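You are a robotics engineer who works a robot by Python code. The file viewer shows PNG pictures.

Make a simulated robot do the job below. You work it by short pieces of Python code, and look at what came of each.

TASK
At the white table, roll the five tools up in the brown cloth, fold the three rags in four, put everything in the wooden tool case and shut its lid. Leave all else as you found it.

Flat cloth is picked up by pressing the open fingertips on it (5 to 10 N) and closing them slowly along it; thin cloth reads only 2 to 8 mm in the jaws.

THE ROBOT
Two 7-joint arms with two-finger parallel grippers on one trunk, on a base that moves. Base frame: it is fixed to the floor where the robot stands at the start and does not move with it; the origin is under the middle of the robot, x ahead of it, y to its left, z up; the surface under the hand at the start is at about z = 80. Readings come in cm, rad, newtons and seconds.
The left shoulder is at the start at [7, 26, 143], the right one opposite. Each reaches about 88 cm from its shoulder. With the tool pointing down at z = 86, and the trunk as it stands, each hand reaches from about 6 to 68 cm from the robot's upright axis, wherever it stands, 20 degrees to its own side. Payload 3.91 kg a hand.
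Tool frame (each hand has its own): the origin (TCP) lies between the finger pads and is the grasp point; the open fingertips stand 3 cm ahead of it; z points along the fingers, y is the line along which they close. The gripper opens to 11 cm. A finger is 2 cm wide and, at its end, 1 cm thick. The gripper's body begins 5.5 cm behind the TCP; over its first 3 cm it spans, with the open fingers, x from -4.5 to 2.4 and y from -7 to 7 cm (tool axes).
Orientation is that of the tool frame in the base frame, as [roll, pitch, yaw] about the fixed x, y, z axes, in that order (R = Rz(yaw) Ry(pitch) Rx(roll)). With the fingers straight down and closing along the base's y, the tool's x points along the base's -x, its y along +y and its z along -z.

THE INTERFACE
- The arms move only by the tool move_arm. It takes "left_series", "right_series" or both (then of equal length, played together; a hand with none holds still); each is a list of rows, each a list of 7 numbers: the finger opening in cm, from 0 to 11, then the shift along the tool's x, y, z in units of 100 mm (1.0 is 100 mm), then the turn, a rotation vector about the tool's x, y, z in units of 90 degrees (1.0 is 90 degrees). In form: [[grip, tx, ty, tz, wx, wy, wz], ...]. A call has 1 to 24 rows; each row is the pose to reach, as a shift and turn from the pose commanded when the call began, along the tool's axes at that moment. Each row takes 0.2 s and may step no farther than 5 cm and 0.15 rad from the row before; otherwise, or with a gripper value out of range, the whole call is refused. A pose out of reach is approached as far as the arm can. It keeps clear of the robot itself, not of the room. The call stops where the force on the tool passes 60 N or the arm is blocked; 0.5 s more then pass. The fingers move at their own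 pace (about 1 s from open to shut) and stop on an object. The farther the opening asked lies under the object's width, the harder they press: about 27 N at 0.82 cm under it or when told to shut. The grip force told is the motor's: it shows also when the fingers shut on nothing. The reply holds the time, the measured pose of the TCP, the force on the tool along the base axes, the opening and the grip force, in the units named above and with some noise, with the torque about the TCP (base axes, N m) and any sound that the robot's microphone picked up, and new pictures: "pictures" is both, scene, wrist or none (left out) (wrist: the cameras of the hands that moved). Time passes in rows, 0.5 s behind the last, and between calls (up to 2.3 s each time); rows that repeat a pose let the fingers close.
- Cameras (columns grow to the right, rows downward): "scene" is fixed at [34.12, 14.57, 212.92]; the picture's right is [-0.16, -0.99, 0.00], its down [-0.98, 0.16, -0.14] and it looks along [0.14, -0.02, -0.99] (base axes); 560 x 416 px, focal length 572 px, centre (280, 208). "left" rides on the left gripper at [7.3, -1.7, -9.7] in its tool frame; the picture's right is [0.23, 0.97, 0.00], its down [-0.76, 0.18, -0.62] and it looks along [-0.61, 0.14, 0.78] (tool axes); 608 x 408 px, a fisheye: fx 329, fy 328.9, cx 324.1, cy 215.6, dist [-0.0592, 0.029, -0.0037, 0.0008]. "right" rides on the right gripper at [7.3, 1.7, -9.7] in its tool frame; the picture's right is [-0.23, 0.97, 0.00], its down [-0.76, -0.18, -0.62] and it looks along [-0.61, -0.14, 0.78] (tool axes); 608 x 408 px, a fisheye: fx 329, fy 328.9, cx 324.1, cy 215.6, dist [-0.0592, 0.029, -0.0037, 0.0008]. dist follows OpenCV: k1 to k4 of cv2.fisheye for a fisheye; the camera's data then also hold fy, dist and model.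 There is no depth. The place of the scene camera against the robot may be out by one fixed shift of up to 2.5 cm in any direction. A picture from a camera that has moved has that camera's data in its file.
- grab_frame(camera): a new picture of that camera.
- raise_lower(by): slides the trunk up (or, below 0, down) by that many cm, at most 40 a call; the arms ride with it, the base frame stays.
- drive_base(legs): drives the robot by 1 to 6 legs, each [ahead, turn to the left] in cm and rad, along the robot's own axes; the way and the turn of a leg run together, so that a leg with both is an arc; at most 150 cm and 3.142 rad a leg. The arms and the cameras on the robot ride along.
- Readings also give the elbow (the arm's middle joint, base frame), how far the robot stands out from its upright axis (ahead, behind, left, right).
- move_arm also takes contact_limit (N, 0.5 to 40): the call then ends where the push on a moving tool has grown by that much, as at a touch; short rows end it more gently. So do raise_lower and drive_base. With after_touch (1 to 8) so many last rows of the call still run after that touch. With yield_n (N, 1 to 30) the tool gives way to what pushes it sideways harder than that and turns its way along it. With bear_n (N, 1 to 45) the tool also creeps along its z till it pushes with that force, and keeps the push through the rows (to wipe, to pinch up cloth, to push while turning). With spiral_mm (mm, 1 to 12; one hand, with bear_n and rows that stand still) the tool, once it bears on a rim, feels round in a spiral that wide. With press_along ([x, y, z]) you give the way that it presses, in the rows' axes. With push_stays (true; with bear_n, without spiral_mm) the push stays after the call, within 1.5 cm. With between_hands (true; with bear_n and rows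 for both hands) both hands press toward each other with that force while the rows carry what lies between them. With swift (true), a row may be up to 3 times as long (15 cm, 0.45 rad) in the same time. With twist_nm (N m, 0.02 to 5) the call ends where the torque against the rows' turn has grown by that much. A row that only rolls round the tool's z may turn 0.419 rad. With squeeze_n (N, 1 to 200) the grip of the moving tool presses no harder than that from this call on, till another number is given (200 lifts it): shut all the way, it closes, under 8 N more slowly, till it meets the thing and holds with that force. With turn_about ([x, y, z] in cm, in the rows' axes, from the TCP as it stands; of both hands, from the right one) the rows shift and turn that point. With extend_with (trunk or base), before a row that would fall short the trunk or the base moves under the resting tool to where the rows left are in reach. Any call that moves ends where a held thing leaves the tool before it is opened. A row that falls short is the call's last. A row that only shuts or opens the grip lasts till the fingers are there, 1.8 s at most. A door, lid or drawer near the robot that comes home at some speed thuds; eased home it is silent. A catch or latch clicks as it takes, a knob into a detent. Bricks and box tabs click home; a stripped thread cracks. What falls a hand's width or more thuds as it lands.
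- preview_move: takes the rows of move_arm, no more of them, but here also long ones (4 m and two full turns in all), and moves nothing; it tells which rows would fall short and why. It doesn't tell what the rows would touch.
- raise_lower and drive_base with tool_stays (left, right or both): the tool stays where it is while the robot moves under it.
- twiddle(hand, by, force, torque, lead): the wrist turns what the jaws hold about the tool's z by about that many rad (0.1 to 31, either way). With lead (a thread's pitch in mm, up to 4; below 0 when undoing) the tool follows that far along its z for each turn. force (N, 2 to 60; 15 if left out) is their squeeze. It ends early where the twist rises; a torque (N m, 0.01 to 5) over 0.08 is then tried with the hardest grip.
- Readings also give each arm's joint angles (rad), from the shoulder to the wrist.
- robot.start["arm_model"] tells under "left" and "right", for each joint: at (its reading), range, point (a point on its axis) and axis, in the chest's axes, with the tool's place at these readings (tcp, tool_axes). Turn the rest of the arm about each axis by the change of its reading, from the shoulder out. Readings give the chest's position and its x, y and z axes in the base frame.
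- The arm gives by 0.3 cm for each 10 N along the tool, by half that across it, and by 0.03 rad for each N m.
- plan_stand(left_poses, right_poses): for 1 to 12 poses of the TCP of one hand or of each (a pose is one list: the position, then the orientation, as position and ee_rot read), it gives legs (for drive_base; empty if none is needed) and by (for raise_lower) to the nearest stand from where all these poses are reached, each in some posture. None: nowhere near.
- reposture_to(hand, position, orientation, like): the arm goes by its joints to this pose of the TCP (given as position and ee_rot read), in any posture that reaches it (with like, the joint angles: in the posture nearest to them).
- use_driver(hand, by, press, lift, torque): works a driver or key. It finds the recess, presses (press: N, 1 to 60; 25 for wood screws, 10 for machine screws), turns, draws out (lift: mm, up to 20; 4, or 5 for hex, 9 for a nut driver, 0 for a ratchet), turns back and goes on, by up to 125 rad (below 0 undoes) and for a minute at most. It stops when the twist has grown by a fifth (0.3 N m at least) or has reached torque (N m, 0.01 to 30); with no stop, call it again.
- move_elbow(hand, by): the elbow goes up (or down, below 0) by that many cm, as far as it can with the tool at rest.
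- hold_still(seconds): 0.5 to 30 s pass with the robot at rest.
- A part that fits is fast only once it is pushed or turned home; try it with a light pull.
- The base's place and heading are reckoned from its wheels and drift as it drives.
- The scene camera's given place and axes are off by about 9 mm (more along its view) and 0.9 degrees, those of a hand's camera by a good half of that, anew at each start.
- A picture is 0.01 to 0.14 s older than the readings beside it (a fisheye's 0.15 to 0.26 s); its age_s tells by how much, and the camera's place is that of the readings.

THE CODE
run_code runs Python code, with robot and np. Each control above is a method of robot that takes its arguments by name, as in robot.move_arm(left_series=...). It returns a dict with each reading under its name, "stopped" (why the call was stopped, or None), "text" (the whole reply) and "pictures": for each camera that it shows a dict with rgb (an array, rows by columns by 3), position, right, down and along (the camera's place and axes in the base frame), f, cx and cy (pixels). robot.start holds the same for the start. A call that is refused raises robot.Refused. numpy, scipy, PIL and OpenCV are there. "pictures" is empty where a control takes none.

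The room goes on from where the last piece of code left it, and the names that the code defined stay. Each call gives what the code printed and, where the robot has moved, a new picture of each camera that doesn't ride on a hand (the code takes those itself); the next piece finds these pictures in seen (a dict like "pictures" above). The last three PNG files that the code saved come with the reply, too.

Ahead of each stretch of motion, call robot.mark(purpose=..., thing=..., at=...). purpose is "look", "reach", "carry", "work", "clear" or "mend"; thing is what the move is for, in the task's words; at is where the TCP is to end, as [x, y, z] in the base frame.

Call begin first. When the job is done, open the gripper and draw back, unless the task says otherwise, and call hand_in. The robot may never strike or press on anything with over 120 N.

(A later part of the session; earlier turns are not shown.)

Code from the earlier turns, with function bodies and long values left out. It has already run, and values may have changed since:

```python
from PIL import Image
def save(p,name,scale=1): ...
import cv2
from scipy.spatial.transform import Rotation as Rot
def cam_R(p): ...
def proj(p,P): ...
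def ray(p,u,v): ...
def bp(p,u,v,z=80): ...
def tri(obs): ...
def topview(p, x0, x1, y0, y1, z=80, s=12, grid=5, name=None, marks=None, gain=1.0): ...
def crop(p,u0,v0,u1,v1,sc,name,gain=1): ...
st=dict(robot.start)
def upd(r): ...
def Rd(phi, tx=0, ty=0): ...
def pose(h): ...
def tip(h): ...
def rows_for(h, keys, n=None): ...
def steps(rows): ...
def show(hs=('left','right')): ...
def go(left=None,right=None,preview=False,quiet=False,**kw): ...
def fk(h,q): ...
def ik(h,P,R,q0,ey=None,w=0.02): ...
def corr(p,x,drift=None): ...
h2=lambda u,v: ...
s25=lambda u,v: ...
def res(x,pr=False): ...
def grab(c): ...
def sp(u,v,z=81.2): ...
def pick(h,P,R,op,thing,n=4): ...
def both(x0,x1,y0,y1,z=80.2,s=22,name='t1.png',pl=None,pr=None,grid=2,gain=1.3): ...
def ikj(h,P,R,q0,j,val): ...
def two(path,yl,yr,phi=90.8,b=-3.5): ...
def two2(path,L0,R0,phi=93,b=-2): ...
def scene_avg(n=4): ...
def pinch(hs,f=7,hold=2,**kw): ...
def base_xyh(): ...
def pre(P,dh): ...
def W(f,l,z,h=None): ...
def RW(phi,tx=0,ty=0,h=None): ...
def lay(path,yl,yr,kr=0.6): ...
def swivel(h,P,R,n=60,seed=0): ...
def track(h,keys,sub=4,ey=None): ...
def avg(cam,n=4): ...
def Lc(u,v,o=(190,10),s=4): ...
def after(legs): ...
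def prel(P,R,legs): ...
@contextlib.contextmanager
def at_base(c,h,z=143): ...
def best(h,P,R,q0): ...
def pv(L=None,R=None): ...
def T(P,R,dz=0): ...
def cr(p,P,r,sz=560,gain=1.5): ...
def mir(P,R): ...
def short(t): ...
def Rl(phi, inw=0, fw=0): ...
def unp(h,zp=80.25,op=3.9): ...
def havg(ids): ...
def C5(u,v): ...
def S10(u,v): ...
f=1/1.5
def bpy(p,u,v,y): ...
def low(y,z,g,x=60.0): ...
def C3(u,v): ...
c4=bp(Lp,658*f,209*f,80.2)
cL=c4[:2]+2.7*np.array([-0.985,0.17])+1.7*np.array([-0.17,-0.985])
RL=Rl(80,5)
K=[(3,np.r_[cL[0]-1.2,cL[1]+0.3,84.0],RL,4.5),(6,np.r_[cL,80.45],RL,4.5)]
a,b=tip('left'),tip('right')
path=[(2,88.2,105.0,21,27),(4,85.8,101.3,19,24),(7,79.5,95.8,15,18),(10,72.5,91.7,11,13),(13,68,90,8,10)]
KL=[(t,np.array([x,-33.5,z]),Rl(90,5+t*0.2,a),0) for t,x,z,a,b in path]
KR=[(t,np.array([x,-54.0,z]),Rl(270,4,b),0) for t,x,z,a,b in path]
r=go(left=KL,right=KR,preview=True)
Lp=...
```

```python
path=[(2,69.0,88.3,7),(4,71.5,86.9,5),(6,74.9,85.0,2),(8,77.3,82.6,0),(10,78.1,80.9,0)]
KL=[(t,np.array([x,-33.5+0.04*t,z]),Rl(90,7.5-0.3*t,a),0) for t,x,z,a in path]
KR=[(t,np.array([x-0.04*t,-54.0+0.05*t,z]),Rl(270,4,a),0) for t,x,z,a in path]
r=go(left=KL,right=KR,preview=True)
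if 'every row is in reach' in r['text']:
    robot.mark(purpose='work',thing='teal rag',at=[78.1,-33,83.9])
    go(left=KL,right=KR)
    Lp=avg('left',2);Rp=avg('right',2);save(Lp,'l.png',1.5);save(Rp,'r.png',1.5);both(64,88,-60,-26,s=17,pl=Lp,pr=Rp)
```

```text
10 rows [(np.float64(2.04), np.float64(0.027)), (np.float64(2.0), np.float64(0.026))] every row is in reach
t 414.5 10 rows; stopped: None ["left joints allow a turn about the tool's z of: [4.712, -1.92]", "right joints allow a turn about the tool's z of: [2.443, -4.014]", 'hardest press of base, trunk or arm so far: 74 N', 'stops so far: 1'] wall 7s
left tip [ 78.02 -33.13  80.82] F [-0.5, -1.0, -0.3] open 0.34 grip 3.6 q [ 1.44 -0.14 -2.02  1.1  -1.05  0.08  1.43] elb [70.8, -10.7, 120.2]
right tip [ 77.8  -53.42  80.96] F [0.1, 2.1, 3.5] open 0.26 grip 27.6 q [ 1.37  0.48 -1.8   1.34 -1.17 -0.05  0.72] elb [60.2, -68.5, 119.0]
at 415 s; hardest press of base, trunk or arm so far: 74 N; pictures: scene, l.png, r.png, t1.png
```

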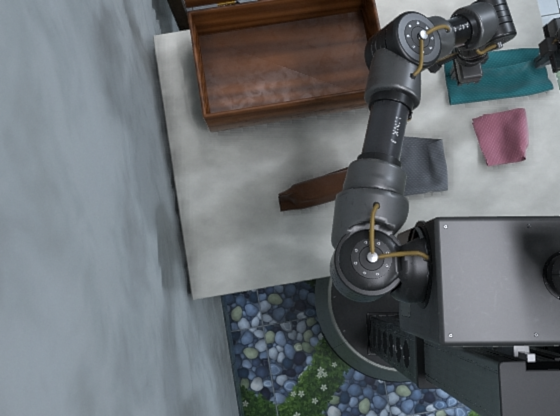

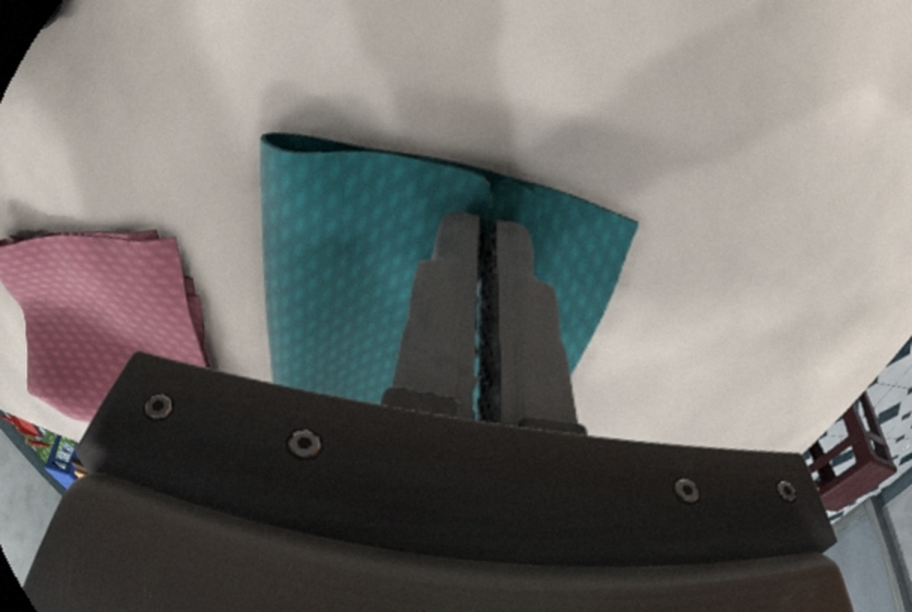

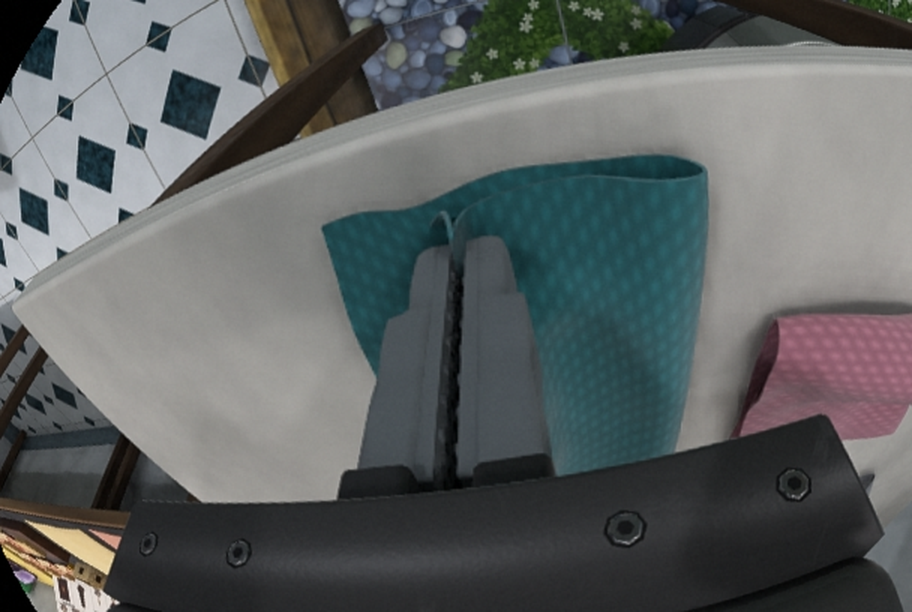

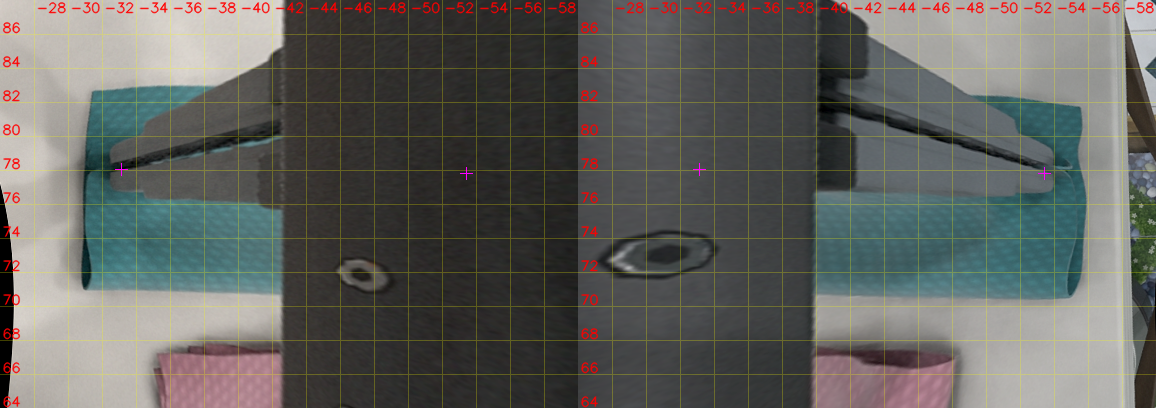

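```python
Lp=avg('left',4);Rp=avg('right',4)
Image.fromarray(np.hstack([cr(Lp,tip('left'),55,gain=2.0),cr(Rp,tip('right'),55,gain=2.0)])).save('t1.png')
print(robot.hold_still(seconds=0.5)['right_force'])
```

```text
[-0.3, 2.0, 2.8]
at 415 s; hardest press of base, trunk or arm so far: 74 N; pictures: scene, t1.png
```

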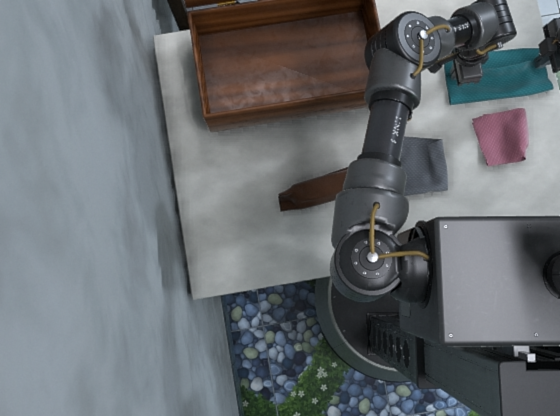

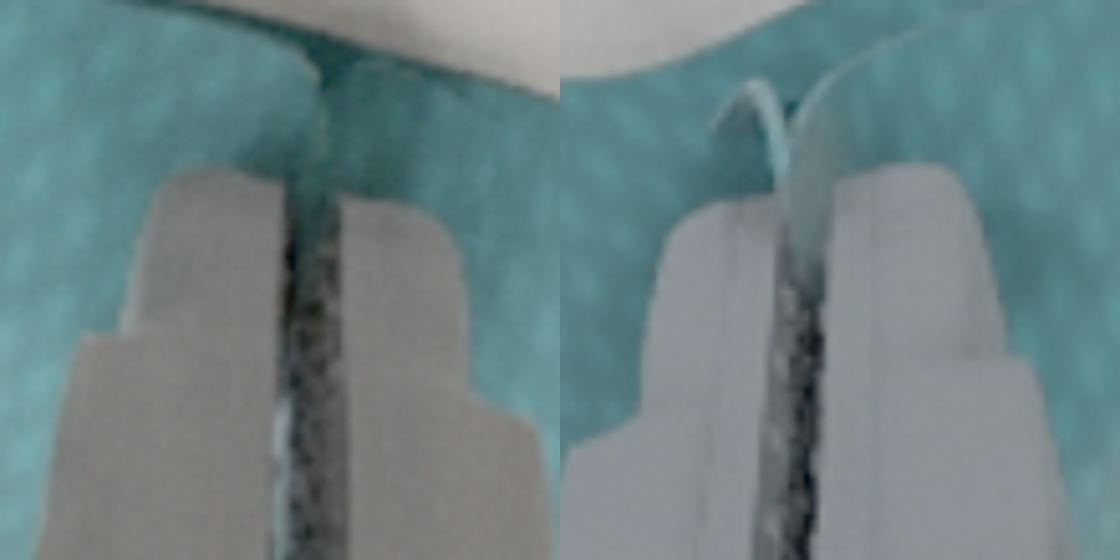

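```python
KL=unp('left')
p=tip('right');zp=80.25
KR=[(1,np.array([p[0]-0.25,p[1]-0.1,80.7]),None,1.3),(2,np.array([p[0]-0.3,p[1]-0.1,zp]),None,1.3),(3,np.array([p[0]-0.25,p[1]-0.1,zp]),None,1.4)]
for i,o in enumerate([2.0,2.6,3.2,3.9]): KR.append((4+i,np.array([p[0]-0.25+(o-1.4)*0.72,p[1]-0.1,zp]),None,o))
x=KR[-1][1][0]
KR+=[(8,np.array([x,p[1]-0.1,zp]),None,3.9),(9,np.array([x,p[1]-0.1,zp+1.2]),None,3.9),(11,np.array([x-0.3,p[1]+0.5,85]),None,3.9)]
robot.mark(purpose='clear',thing='teal rag',at=[79.8,-33,89])
go(left=KL,right=KR)
Lp=avg('left',2);Rp=avg('right',2);save(Lp,'l.png',1.5);save(Rp,'r.png',1.5);both(64,88,-60,-26,s=17,pl=Lp,pr=Rp,gain=1.6)
```

```text
t 417.7 11 rows; stopped: None ["left joints allow a turn about the tool's z of: [4.887, -1.745]", "right joints allow a turn about the tool's z of: [2.269, -4.014]", 'hardest press of base, trunk or arm so far: 74 N', 'stops so far: 1'] wall 7s
left tip [ 79.95 -33.07  86.06] F [-0.5, -0.2, -0.2] open 3.9 grip 0.0 q [ 1.54 -0.13 -1.99  1.13 -1.1   0.16  1.44] elb [71.4, -10.3, 124.1]
right tip [ 78.99 -53.01  84.97] F [-0.1, 0.4, -0.1] open 3.9 grip 0.0 q [ 1.45  0.47 -1.8   1.36 -1.23 -0.    0.76] elb [60.9, -68.2, 121.7]
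at 418 s; hardest press of base, trunk or arm so far: 74 N; pictures: scene, l.png, r.png, t1.png
```

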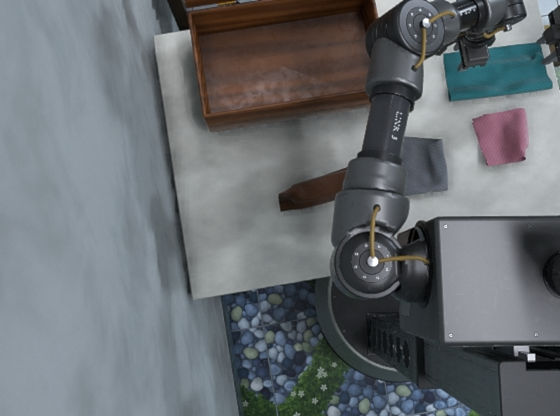

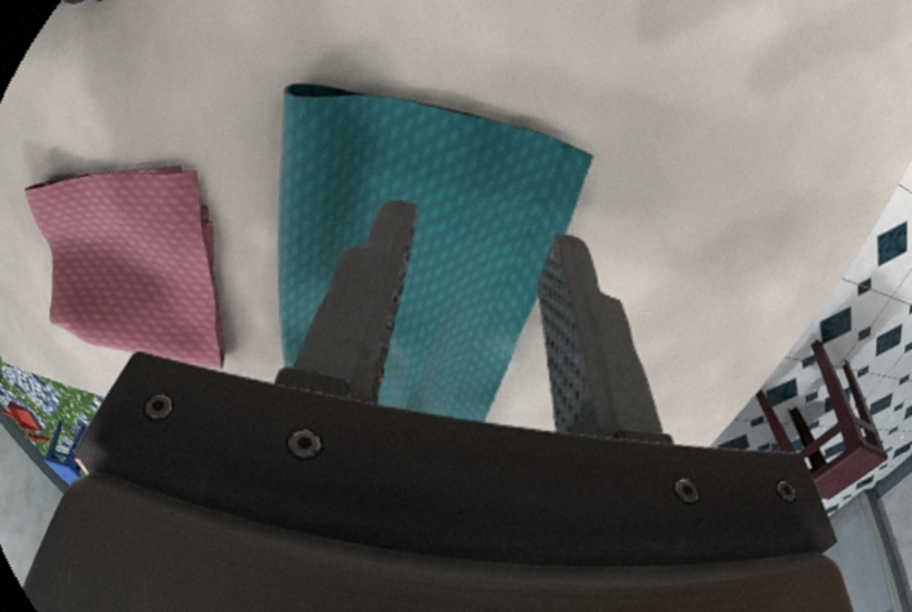

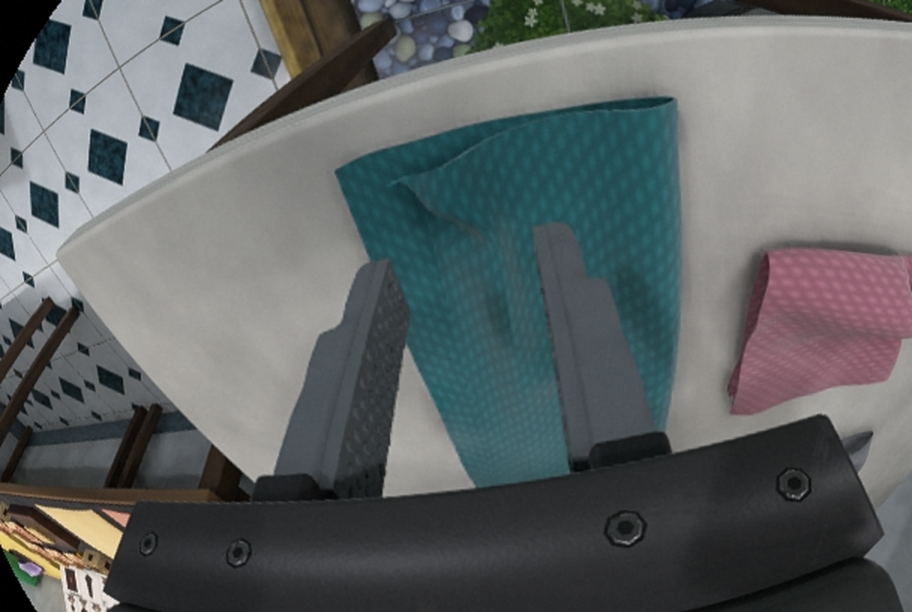

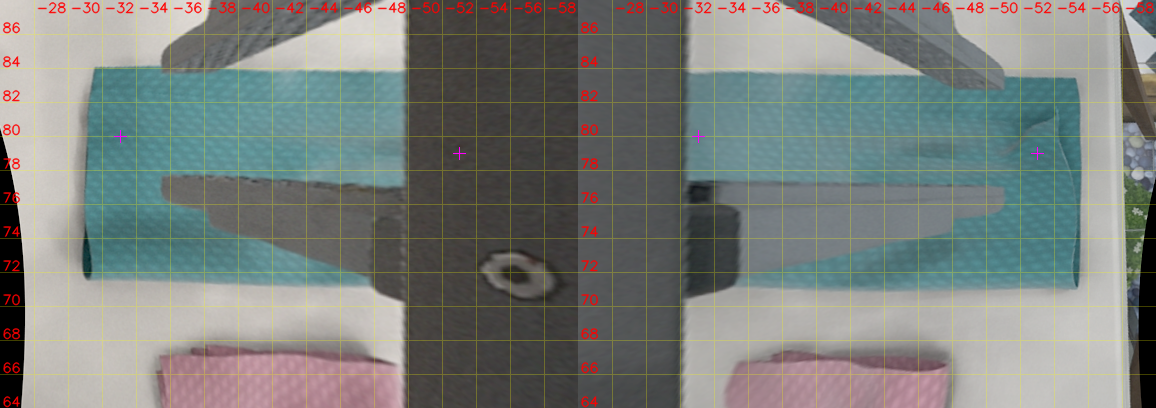

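```python
R0=Rl(270,0)
KR=[(3,np.array([77.2,-48.5,82.5]),R0,4.4),(5,np.array([77.0,-47.5,80.6]),R0,4.4),(6,np.array([77.0,-47.5,80.22]),R0,4.4),(7,np.array([77.0,-47.6,80.22]),R0,4.4),(10,np.array([77.0,-50.4,80.22]),R0,4.4),(13,np.array([77.0,-53.2,80.22]),R0,4.4),(14,np.array([77.0,-53.2,80.22]),R0,4.4),(15,np.array([77.0,-53.2,81.6]),R0,4.4),(17,np.array([77.0,-53.8,85]),Rl(280,2),5)]
KL=[(3,np.array([78.5,-30,91]),Rl(90,3,3),4.2),(10,np.array([73,-17,97.5]),Rl(90,0,8),4.6),(17,None,None,None)]
r=go(left=KL,right=KR,preview=True)
if 'every row is in reach' in r['text']:
    robot.mark(purpose='work',thing='teal rag',at=[77,-53.2,83.2])
    go(left=KL,right=KR)
    Lp=avg('left',2);Rp=avg('right',2);save(Lp,'l.png',1.5);save(Rp,'r.png',1.5);both(64,88,-66,-32,s=17,pl=Lp,pr=Rp,gain=1.6)
```

```text
17 rows [(np.float64(2.95), np.float64(0.022)), (np.float64(2.21), np.float64(0.098))] every row is in reach
t 421.6 17 rows; stopped: None ["left joints allow a turn about the tool's z of: [4.887, -1.047]", "right joints allow a turn about the tool's z of: [2.443, -3.84]", 'hardest press of base, trunk or arm so far: 74 N', 'stops so far: 1'] wall 7s
left tip [ 72.95 -17.    97.47] F [0.0, -0.4, -0.4] open 4.51 grip 0.0 q [ 1.83  0.27 -1.94  2.07 -1.23 -0.04  1.9 ] elb [72.7, 4.7, 135.3]
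right tip [ 77.02 -53.8   85.01] F [0.3, 0.2, -0.1] open 5.01 grip 0.0 q [ 1.46  0.5  -1.83  1.45 -1.23 -0.02  0.64] elb [60.4, -69.2, 122.2]
at 422 s; hardest press of base, trunk or arm so far: 74 N; pictures: scene, l.png, r.png, t1.png
```

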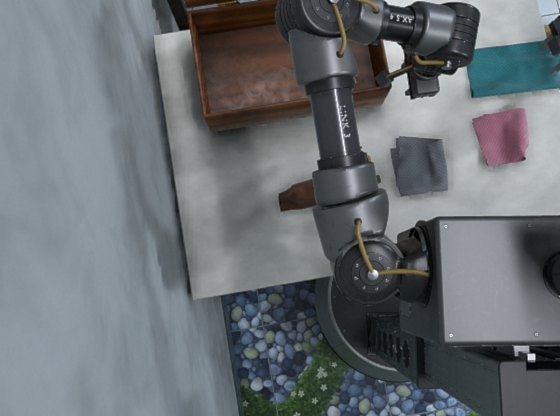

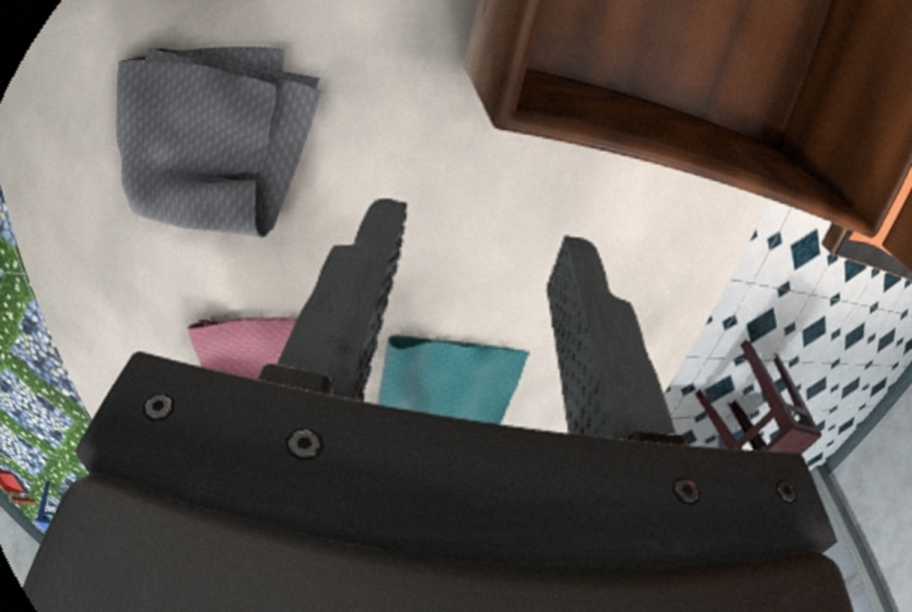

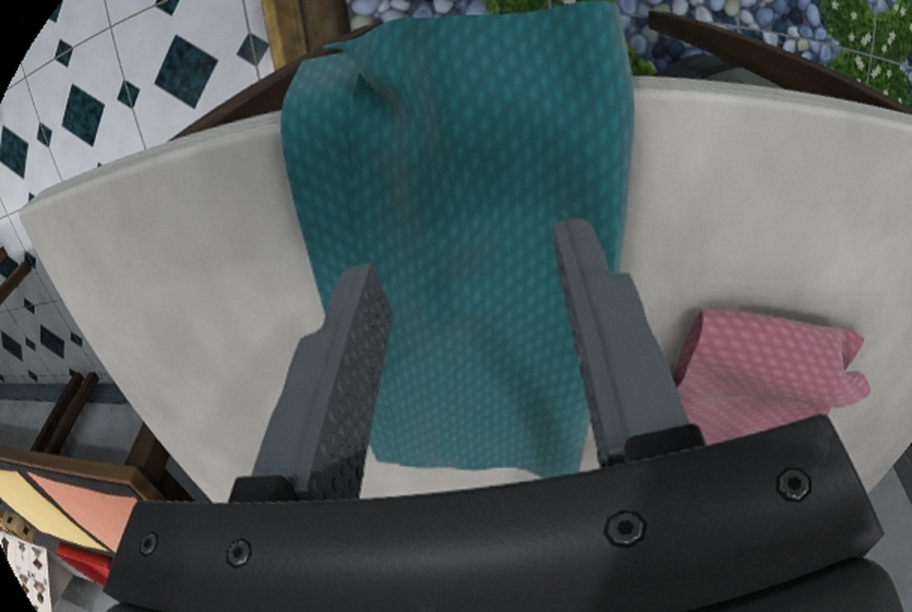

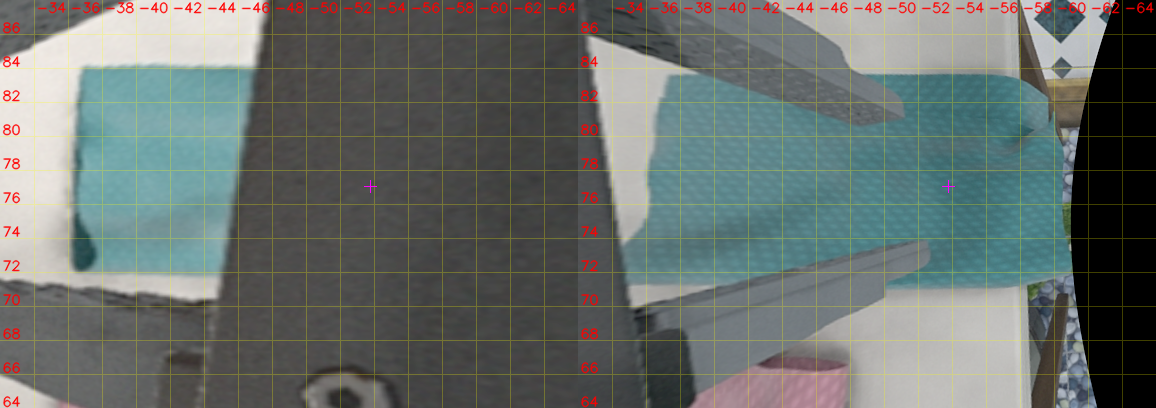

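```python
Rpre=Rp
for sk in (0,8,14,20):
    Rc=Rd(360,0,55)@Rot.from_rotvec(np.radians([0,sk,0])).as_matrix();u=np.array([0,np.cos(np.radians(55)),np.sin(np.radians(55))])
    K=[(4,np.array([77,-58,87.5]),Rd(310,3,25),7),(9,np.array([76.8,-62,86]),Rd(350,5,47),8),(12,np.array([76.8,-62.3,82.5]),Rc,8)]
    t=pv(None,[(k[1],k[2]) for k in K]+[(low(-62.3,76.4,7,77),Rc),(low(-58.5,76.4,7,77),Rc)]);print(sk,np.round(Rc[:,2],2),short(t))
    if 'every row' in t: break
sk+=4;Rc=Rd(360,0,55)@Rot.from_rotvec(np.radians([0,sk,0])).as_matrix();K[-1]=(12,np.array([76.8,-62.3,82.5]),Rc,8)
r=go(right=K,preview=True)
if 'every row is in reach' in r['text']:
    robot.mark(purpose='reach',thing='teal rag',at=[76.5,-64.7,84.2])
    go(right=K)
    Rq=avg('right',3);save(Rq,'r.png',1.5);print(Rq['position'])
```

```text
0 [ 0.    0.82 -0.57] every row is in reach
15 rows [(np.float64(1.36), np.float64(0.147))] every row is in reach
t 425.0 15 rows; stopped: None ["right joints allow a turn about the tool's z of: [4.887, -2.793]", 'hardest press of base, trunk or arm so far: 74 N', 'stops so far: 1'] wall 2s
right tip [ 76.74 -62.27  82.47] F [0.0, 1.0, -0.7] open 7.94 grip 0.0 q [ 1.23  0.73 -1.98  0.87 -0.52  1.1  -1.15] elb [53.1, -75.81, 115.6]
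[ 83.06 -73.32  88.04]
at 425 s; hardest press of base, trunk or arm so far: 74 N; pictures: scene, r.png
```

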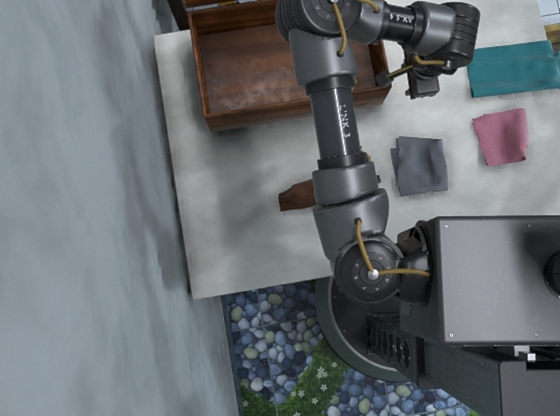

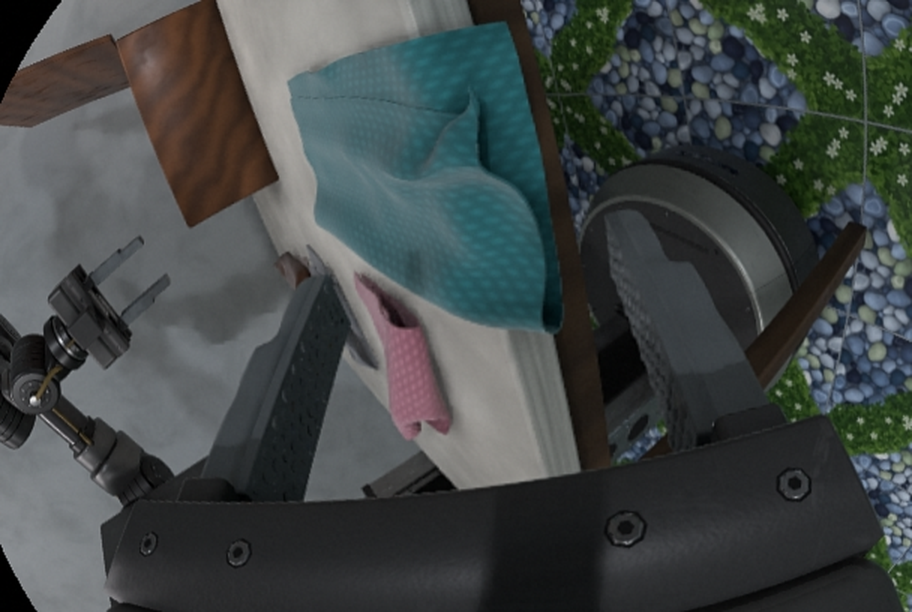

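```python
for nm,a,b in [('B',(505,22),(303,60)),('T',(472,90),(324,48)),('crease',(555,333),(612,3))]:
    print(nm,tri([(Rq,a[0]*f,a[1]*f),(Rpre,b[0]*f,b[1]*f)]))
print('side lower boundary',[bpy(Rq,u_*f,v_*f,y) for u_,v_ in [(470,10),(557,345)] for y in (-57.4,-57.8)])
print('from above',[bp(Rpre,u_*f,v_*f,z) for u_,v_ in [(270,113),(645,77)] for z in (78,77.2)])
for y in (-59,-59.5,-60,-60.5): print('B mid',y,bpy(Rq,545*f,180*f,y))
crop(Rpre,170,0,440,110,4,'l.png',1.8);crop(Rq,240,0,420,240,4.5,'r.png',1.7)
```

```text
B (array([ 83.31, -59.25,  77.04]), [np.float64(0.01), np.float64(0.01)])
T (array([ 81.43, -59.92,  79.56]), [np.float64(0.18), np.float64(0.18)])
crease (array([ 71.66, -60.89,  78.86]), [np.float64(0.05), np.float64(0.05)])
side lower boundary [array([ 84.1 , -57.4 ,  77.09]), array([ 84.07, -57.8 ,  77.36]), array([ 67.77, -57.4 ,  76.29]), array([ 68.15, -57.8 ,  76.59])]
from above [array([ 84.75, -57.44,  78.  ]), array([ 85.1 , -57.26,  77.2 ]), array([ 69.93, -57.94,  78.  ]), array([ 69.64, -57.78,  77.2 ])]
B mid -59 [ 76.9  -59.    76.57]
B mid -59.5 [ 77.12 -59.5   76.97]
B mid -60 [ 77.33 -60.    77.37]
B mid -60.5 [ 77.55 -60.5   77.77]
at 425 s; hardest press of base, trunk or arm so far: 74 N; pictures: l.png, r.png
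```

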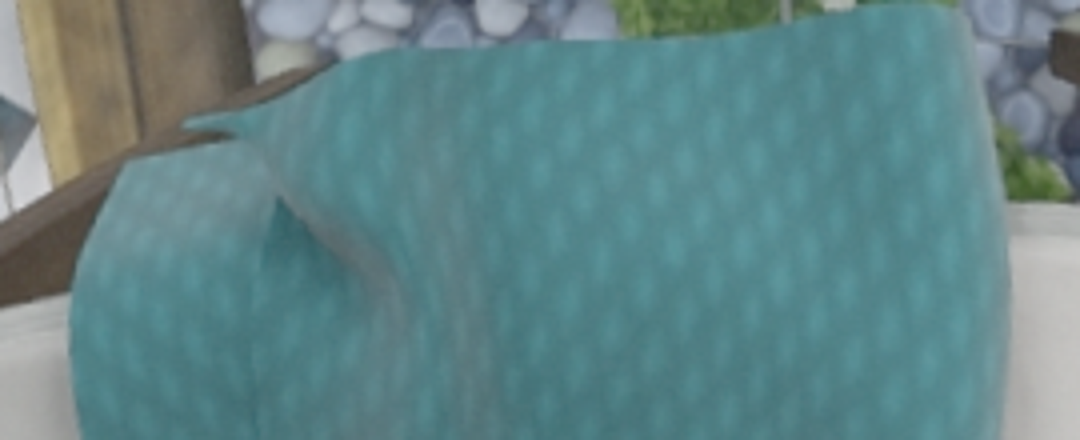

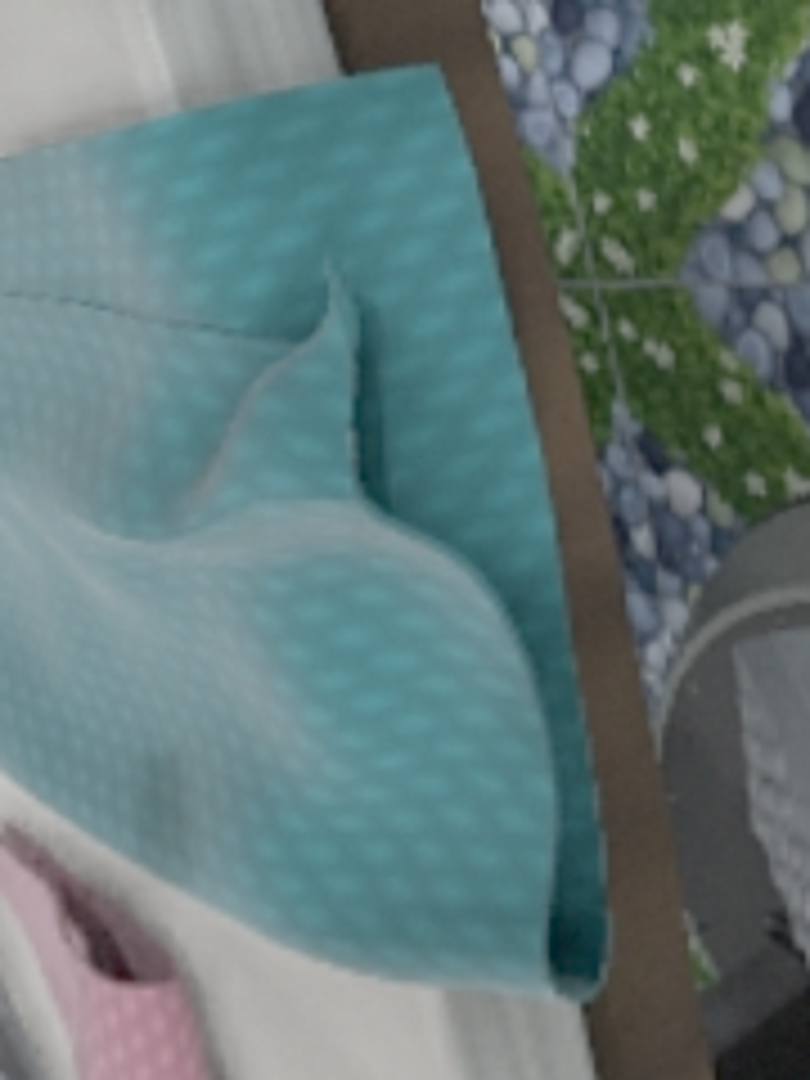

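```python
X=77.0
K=[(3,low(-62.8,75.3,7.5,X),Rc,7.5),(6,low(-58.55,75.0,7.5,X),Rc,7.5),(8,low(-58.5,76.3,7.5,X),Rc,7.5),(10,low(-59.2,78.9,7.5,X),Rc,7.5),(12,low(-59.1,81.0,7.5,X),Rc,7.5),(15,low(-56.5,81.4,7.5,X),Rc,7.5)]
print([np.round(k[1]+u*3.75,1) for k in K])
r=go(right=K,preview=True)
if 'every row is in reach' in r['text']:
    robot.mark(purpose='reach',thing='teal rag',at=[77,-56.8,86.2])
    go(right=K)
    Rq=avg('right',2);save(Rq,'r.png',1.5)
```

```text
[array([ 77. , -58.5,  81.4]), array([ 77. , -54.2,  81.1]), array([ 77. , -54.2,  82.4]), array([ 77. , -54.9,  85. ]), array([ 77. , -54.8,  87.1]), array([ 77. , -52.2,  87.5])]
15 rows [(np.float64(1.86), np.float64(0.003))] every row is in reach
t 428.5 15 rows; stopped: None ["right joints allow a turn about the tool's z of: [4.712, -2.443]", 'hardest press of base, trunk or arm so far: 74 N', 'stops so far: 1'] wall 6s
right tip [ 77.   -54.35  84.55] F [-0.1, 1.0, -0.7] open 7.65 grip 0.1 q [ 1.24  0.76 -1.84  1.17 -0.55  0.83 -1.03] elb [52.5, -76.7, 116.4]
at 429 s; hardest press of base, trunk or arm so far: 74 N; pictures: scene, r.png
```

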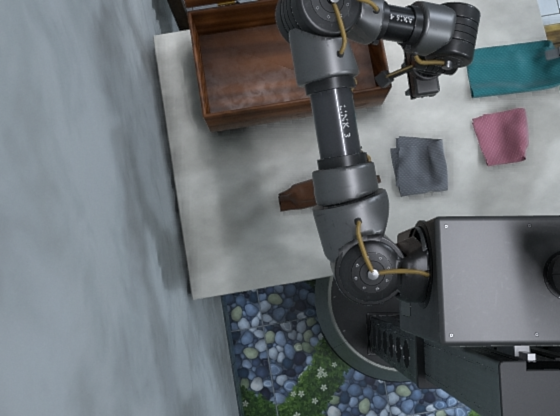

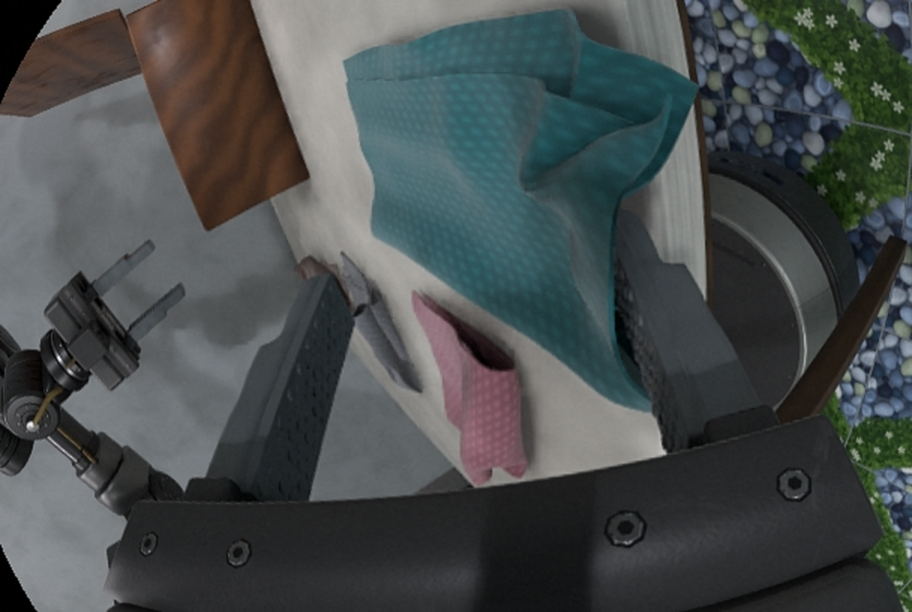

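```python
Rq=avg('right',4)
P0,R0=pose('right');T0=tip('right');o=(330,0);sc=4
crop(Rq,330,0,500,290,sc,'r.png',1.9)
im=np.array(Image.open('r.png'))
lowt=T0-u*st['right_opening']/2
for d in (0,1,2,3):
    for s_ in (-1,1):
        uv=(proj(Rq,np.array([lowt-d*R0[:,2]+s_*R0[:,0]]))[0]-o)*sc
        cv2.circle(im,(int(uv[0]),int(uv[1])),3,(255,0,0) if s_>0 else (255,255,0),-1)
Image.fromarray(im).save('r.png')
S=scene_avg();crop(S,460,25,560,110,8,'s.png',1.6)
Lq=avg('left',2);save(Lq,'l.png',1.5)
```

```text
at 429 s; hardest press of base, trunk or arm so far: 74 N; pictures: r.png, s.png, l.png
```

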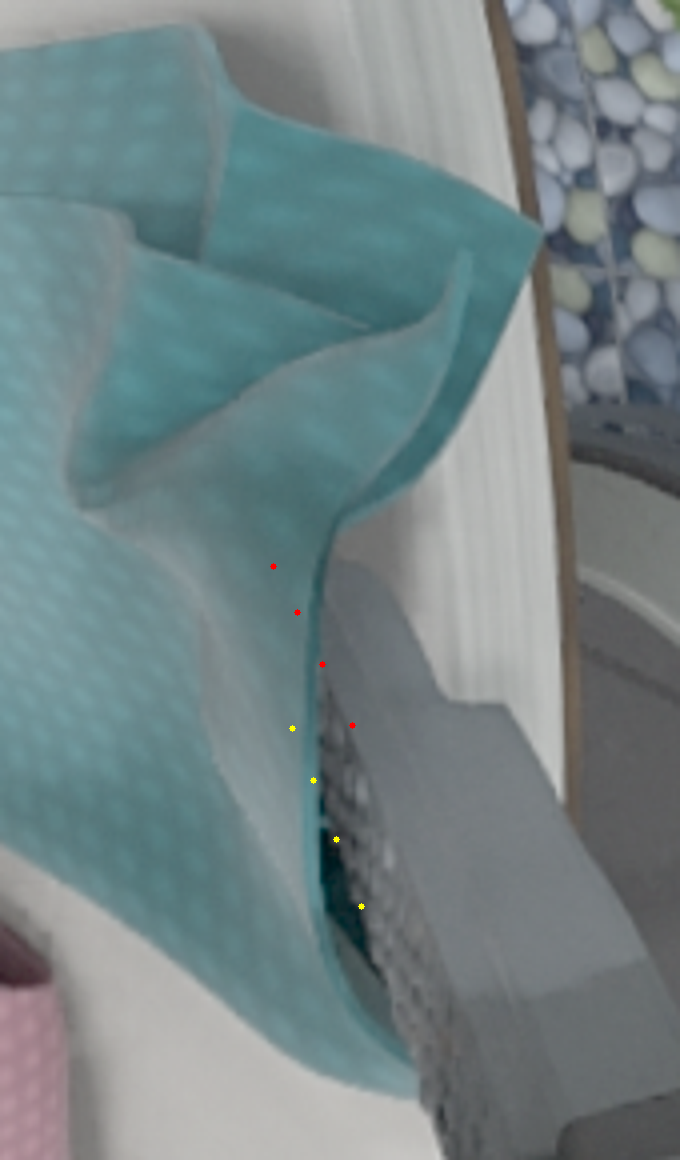

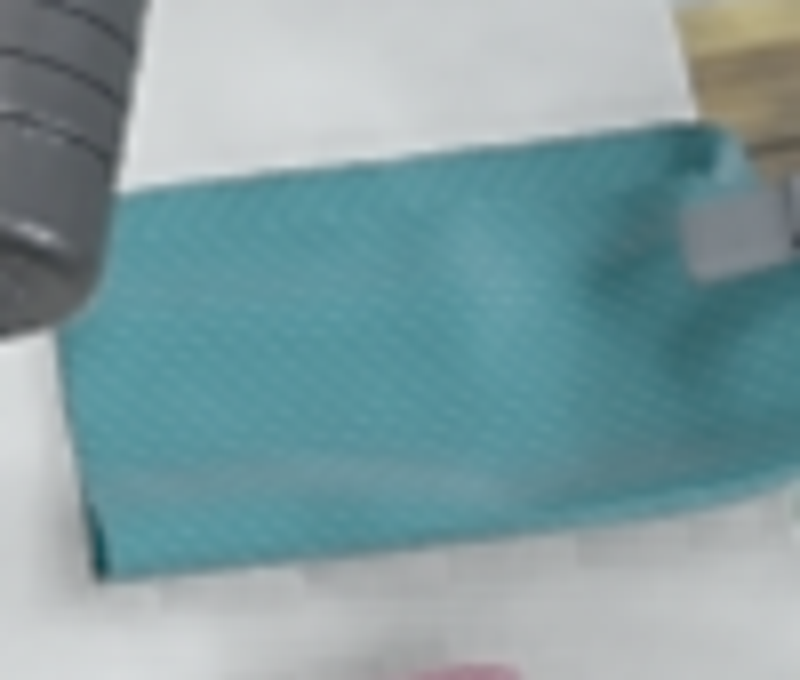

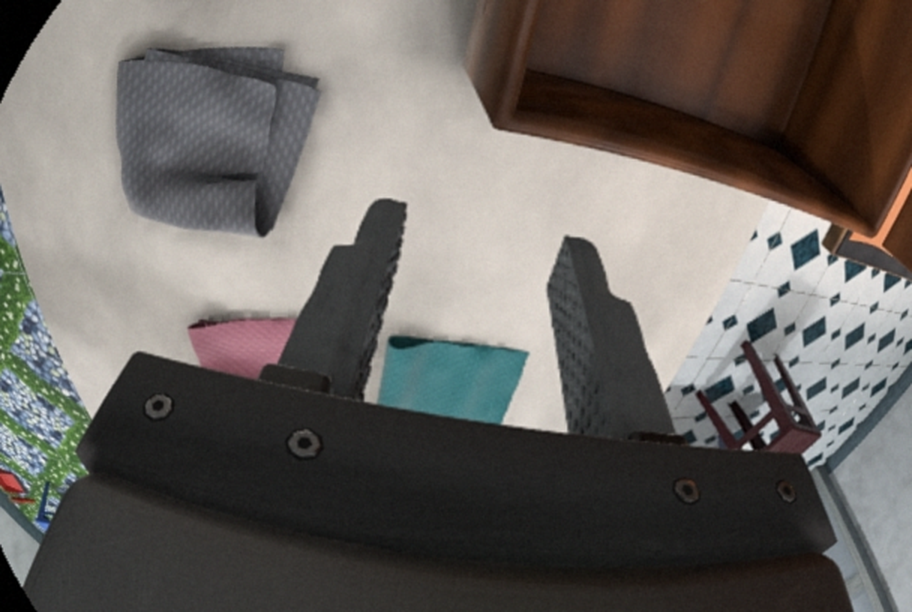

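```python
K=[(1,low(-56.45,81.5,6.1,X),Rc,6.1),(2,low(-56.4,81.5,4.6,X),Rc,4.6),(3,low(-56.4,81.5,3.0,X),Rc,3.0),(4,low(-56.4,81.5,1.4,X),Rc,1.4),(5,low(-56.4,81.6,0.5,X),Rc,0),(6,None,None,0)]
robot.mark(purpose='reach',thing='teal rag',at=[77,-58.8,83.5])
go(right=K)
Rq=avg('right',3);save(Rq,'r.png',1.5);crop(Rq,230,60,400,260,5,'l.png',1.9)
print([bp(Lq,u_*f,v_*f,80.3) for u_,v_ in [(388,337),(528,351)]])
```

```text
t 429.9 6 rows; stopped: None ["right joints allow a turn about the tool's z of: [4.887, -2.618]", 'hardest press of base, trunk or arm so far: 74 N', 'stops so far: 1'] wall 4s
right tip [ 76.99 -56.3   81.75] F [0.4, 0.8, -0.4] open 0.26 grip 27.3 q [ 1.2   0.72 -1.88  1.03 -0.52  0.92 -1.09] elb [52.9, -75.6, 114.8]
[array([ 71.97, -36.47,  80.3 ]), array([ 83.92, -36.73,  80.3 ])]
at 430 s; hardest press of base, trunk or arm so far: 74 N; pictures: scene, r.png, l.png
```

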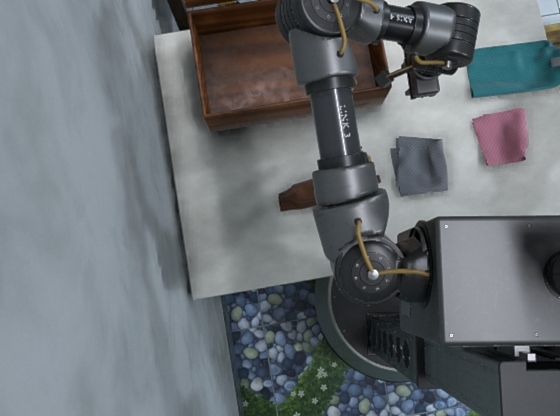

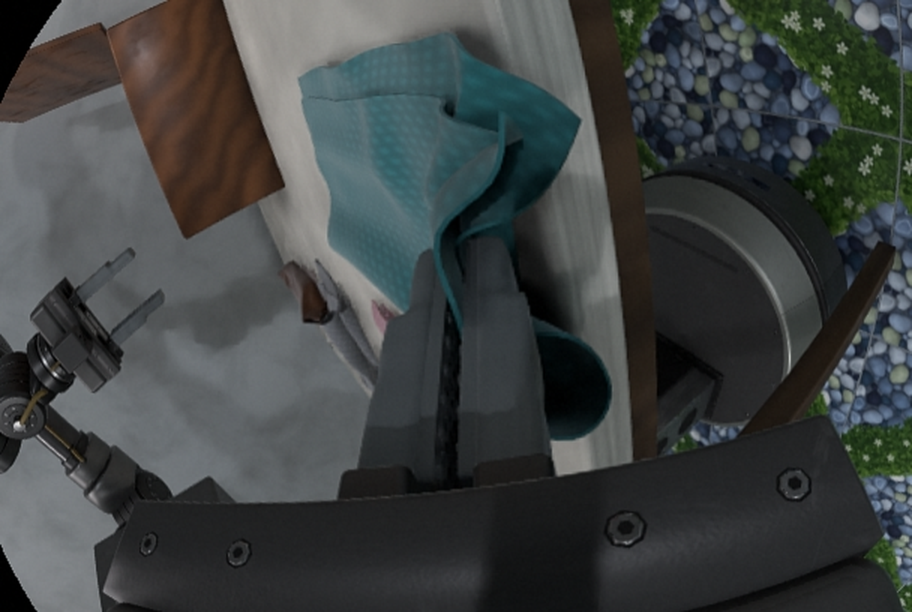

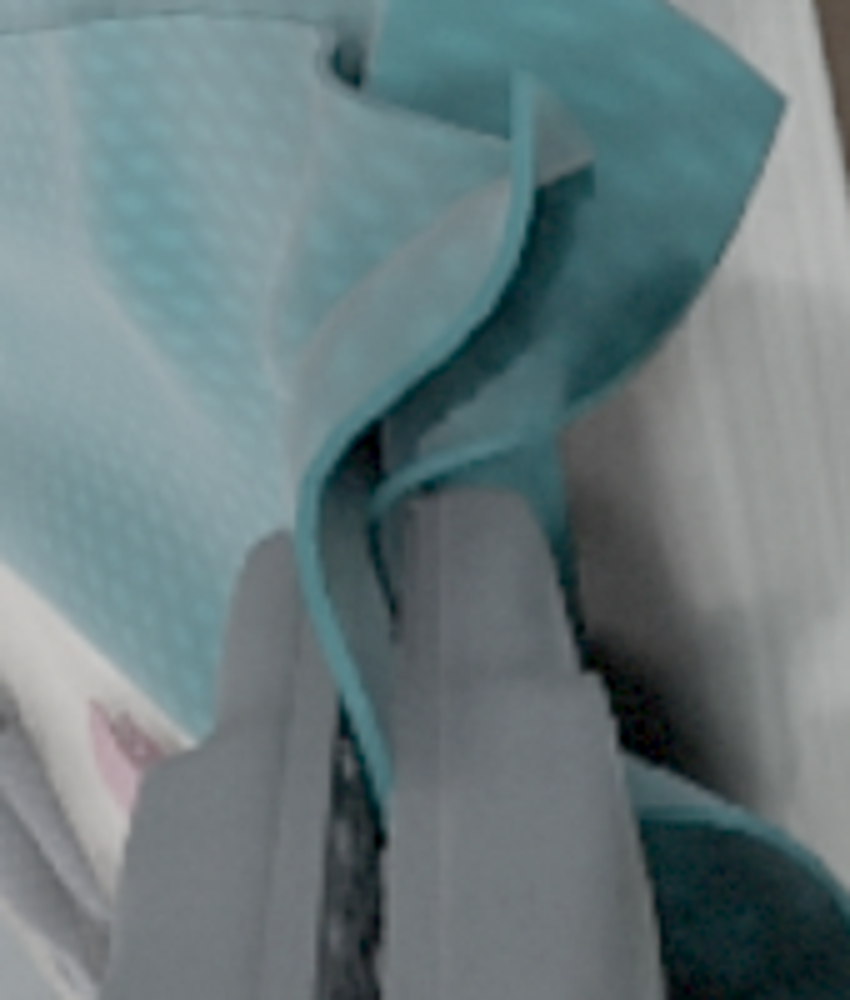

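```python
K=[(3,np.array([77.1,-55.0,85.4]),Rd(360,3,43),0),(6,np.array([77.3,-51.2,88.0]),Rd(360,3,24),0),(9,np.array([77.5,-46.3,87.9]),Rd(360,4,3),0),(12,np.array([77.7,-42,85.2]),Rd(360,5,-14),0),(15,np.array([77.8,-39.5,82.0]),Rd(360,6,-21),0)]
r=go(right=K,preview=True)
if 'every row is in reach' in r['text']:
    robot.mark(purpose='work',thing='teal rag',at=[77.5,-38.4,84.8])
    go(right=K)
    Rq=avg('right',2);save(Rq,'r.png',1.5);Lq=avg('left',2);crop(Lq,220,170,400,300,5,'l.png',1.6)
```

```text
15 rows [(np.float64(2.12), np.float64(0.127))] every row is in reach
t 433.3 15 rows; stopped: None ["right joints allow a turn about the tool's z of: [3.316, -2.967]", 'hardest press of base, trunk or arm so far: 74 N', 'stops so far: 1'] wall 10s
right tip [ 77.8  -39.51  82.07] F [-0.3, -0.2, 0.6] open 0.26 grip 27.4 q [ 1.5  -0.13 -2.16  1.26 -1.32 -0.1  -0.27] elb [66.1, -46.7, 122.1]
at 434 s; hardest press of base, trunk or arm so far: 74 N; pictures: scene, r.png, l.png
```

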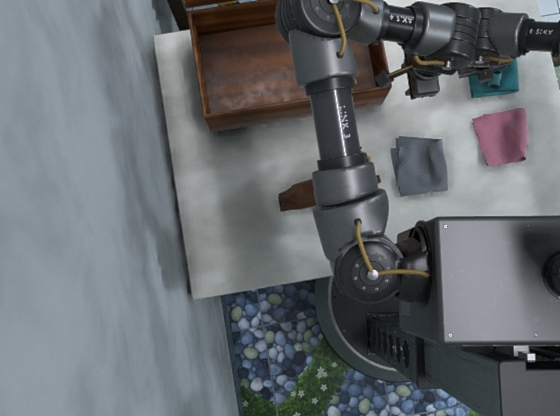

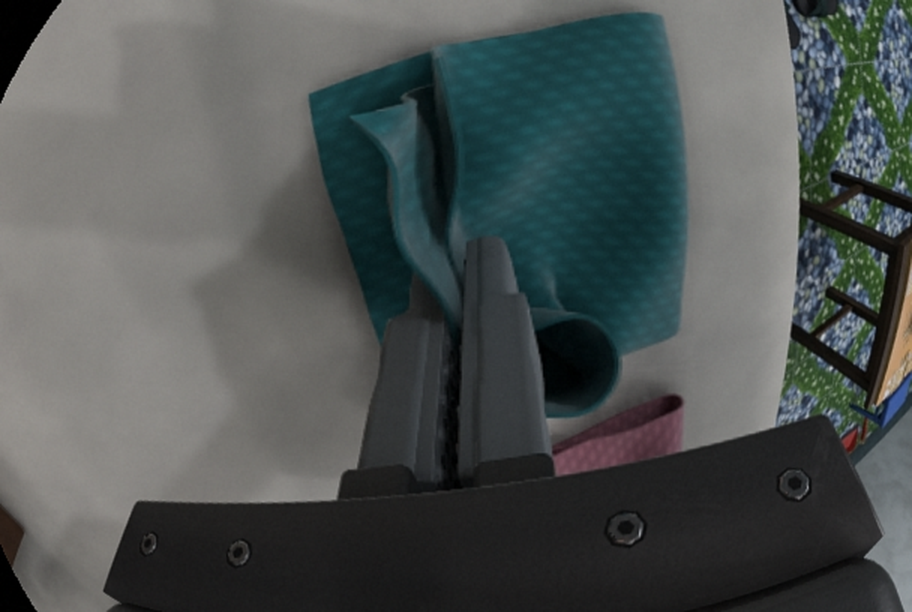

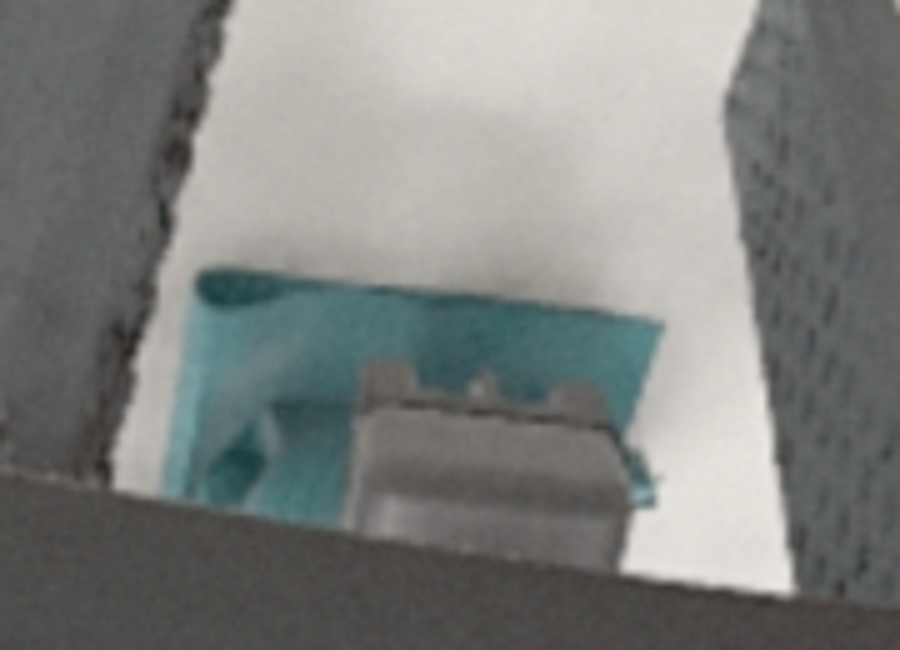

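```python
K=[(1,np.array([77.8,-39.3,82.0]),Rd(360,6,-19),1.5),(2,np.array([77.6,-38.8,82.1]),Rd(360,6,-16),2.4),(5,np.array([76.6,-36.0,81.8]),Rd(360,5,-8),2.4),(7,np.array([76.2,-34.4,81.8]),Rd(360,5,-4),2.4),(9,np.array([76.5,-34.4,85]),Rd(360,4,0),3),(12,np.array([78.5,-42,90]),Rd(360,3,5),5)]
KL=[(6,np.array([70,-12,98]),Rl(90,0,4),4.6),(12,None,None,None)]
r=go(right=K,left=KL,preview=True)
if 'every row is in reach' in r['text']:
    robot.mark(purpose='clear',thing='teal rag',at=[78.4,-42.3,93])
    go(right=K,left=KL)
    Rq=avg('right',3);save(Rq,'r.png',1.5);Lq=avg('left',3);save(Lq,'l.png',1.5);S=scene_avg()
    Image.fromarray(np.hstack([topview(p,48,88,-54,-10,z=80.8,s=13,grid=4,gain=1.6) for p in (Rq,S)])).save('t1.png')
```

```text
12 rows [(np.float64(1.29), np.float64(0.015)), (np.float64(4.1), np.float64(0.052))] every row is in reach
t 436.4 12 rows; stopped: None ["left joints allow a turn about the tool's z of: [4.887, -1.047]", "right joints allow a turn about the tool's z of: [3.491, -2.793]", 'hardest press of base, trunk or arm so far: 74 N', 'stops so far: 1'] wall 5s
left tip [ 70.03 -12.03  98.  ] F [-0.2, 0.0, 0.0] open 4.51 grip 0.0 q [ 1.86  0.39 -1.96  2.22 -1.23 -0.02  1.92] elb [72.0, 9.3, 136.0]
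right tip [ 78.44 -42.01  89.97] F [0.1, 0.7, -0.1] open 4.96 grip 0.0 q [ 1.62  0.3  -1.95  1.56 -1.1   0.04 -0.44] elb [64.0, -62.6, 127.7]
at 436 s; hardest press of base, trunk or arm so far: 74 N; pictures: scene, r.png, l.png, t1.png
```

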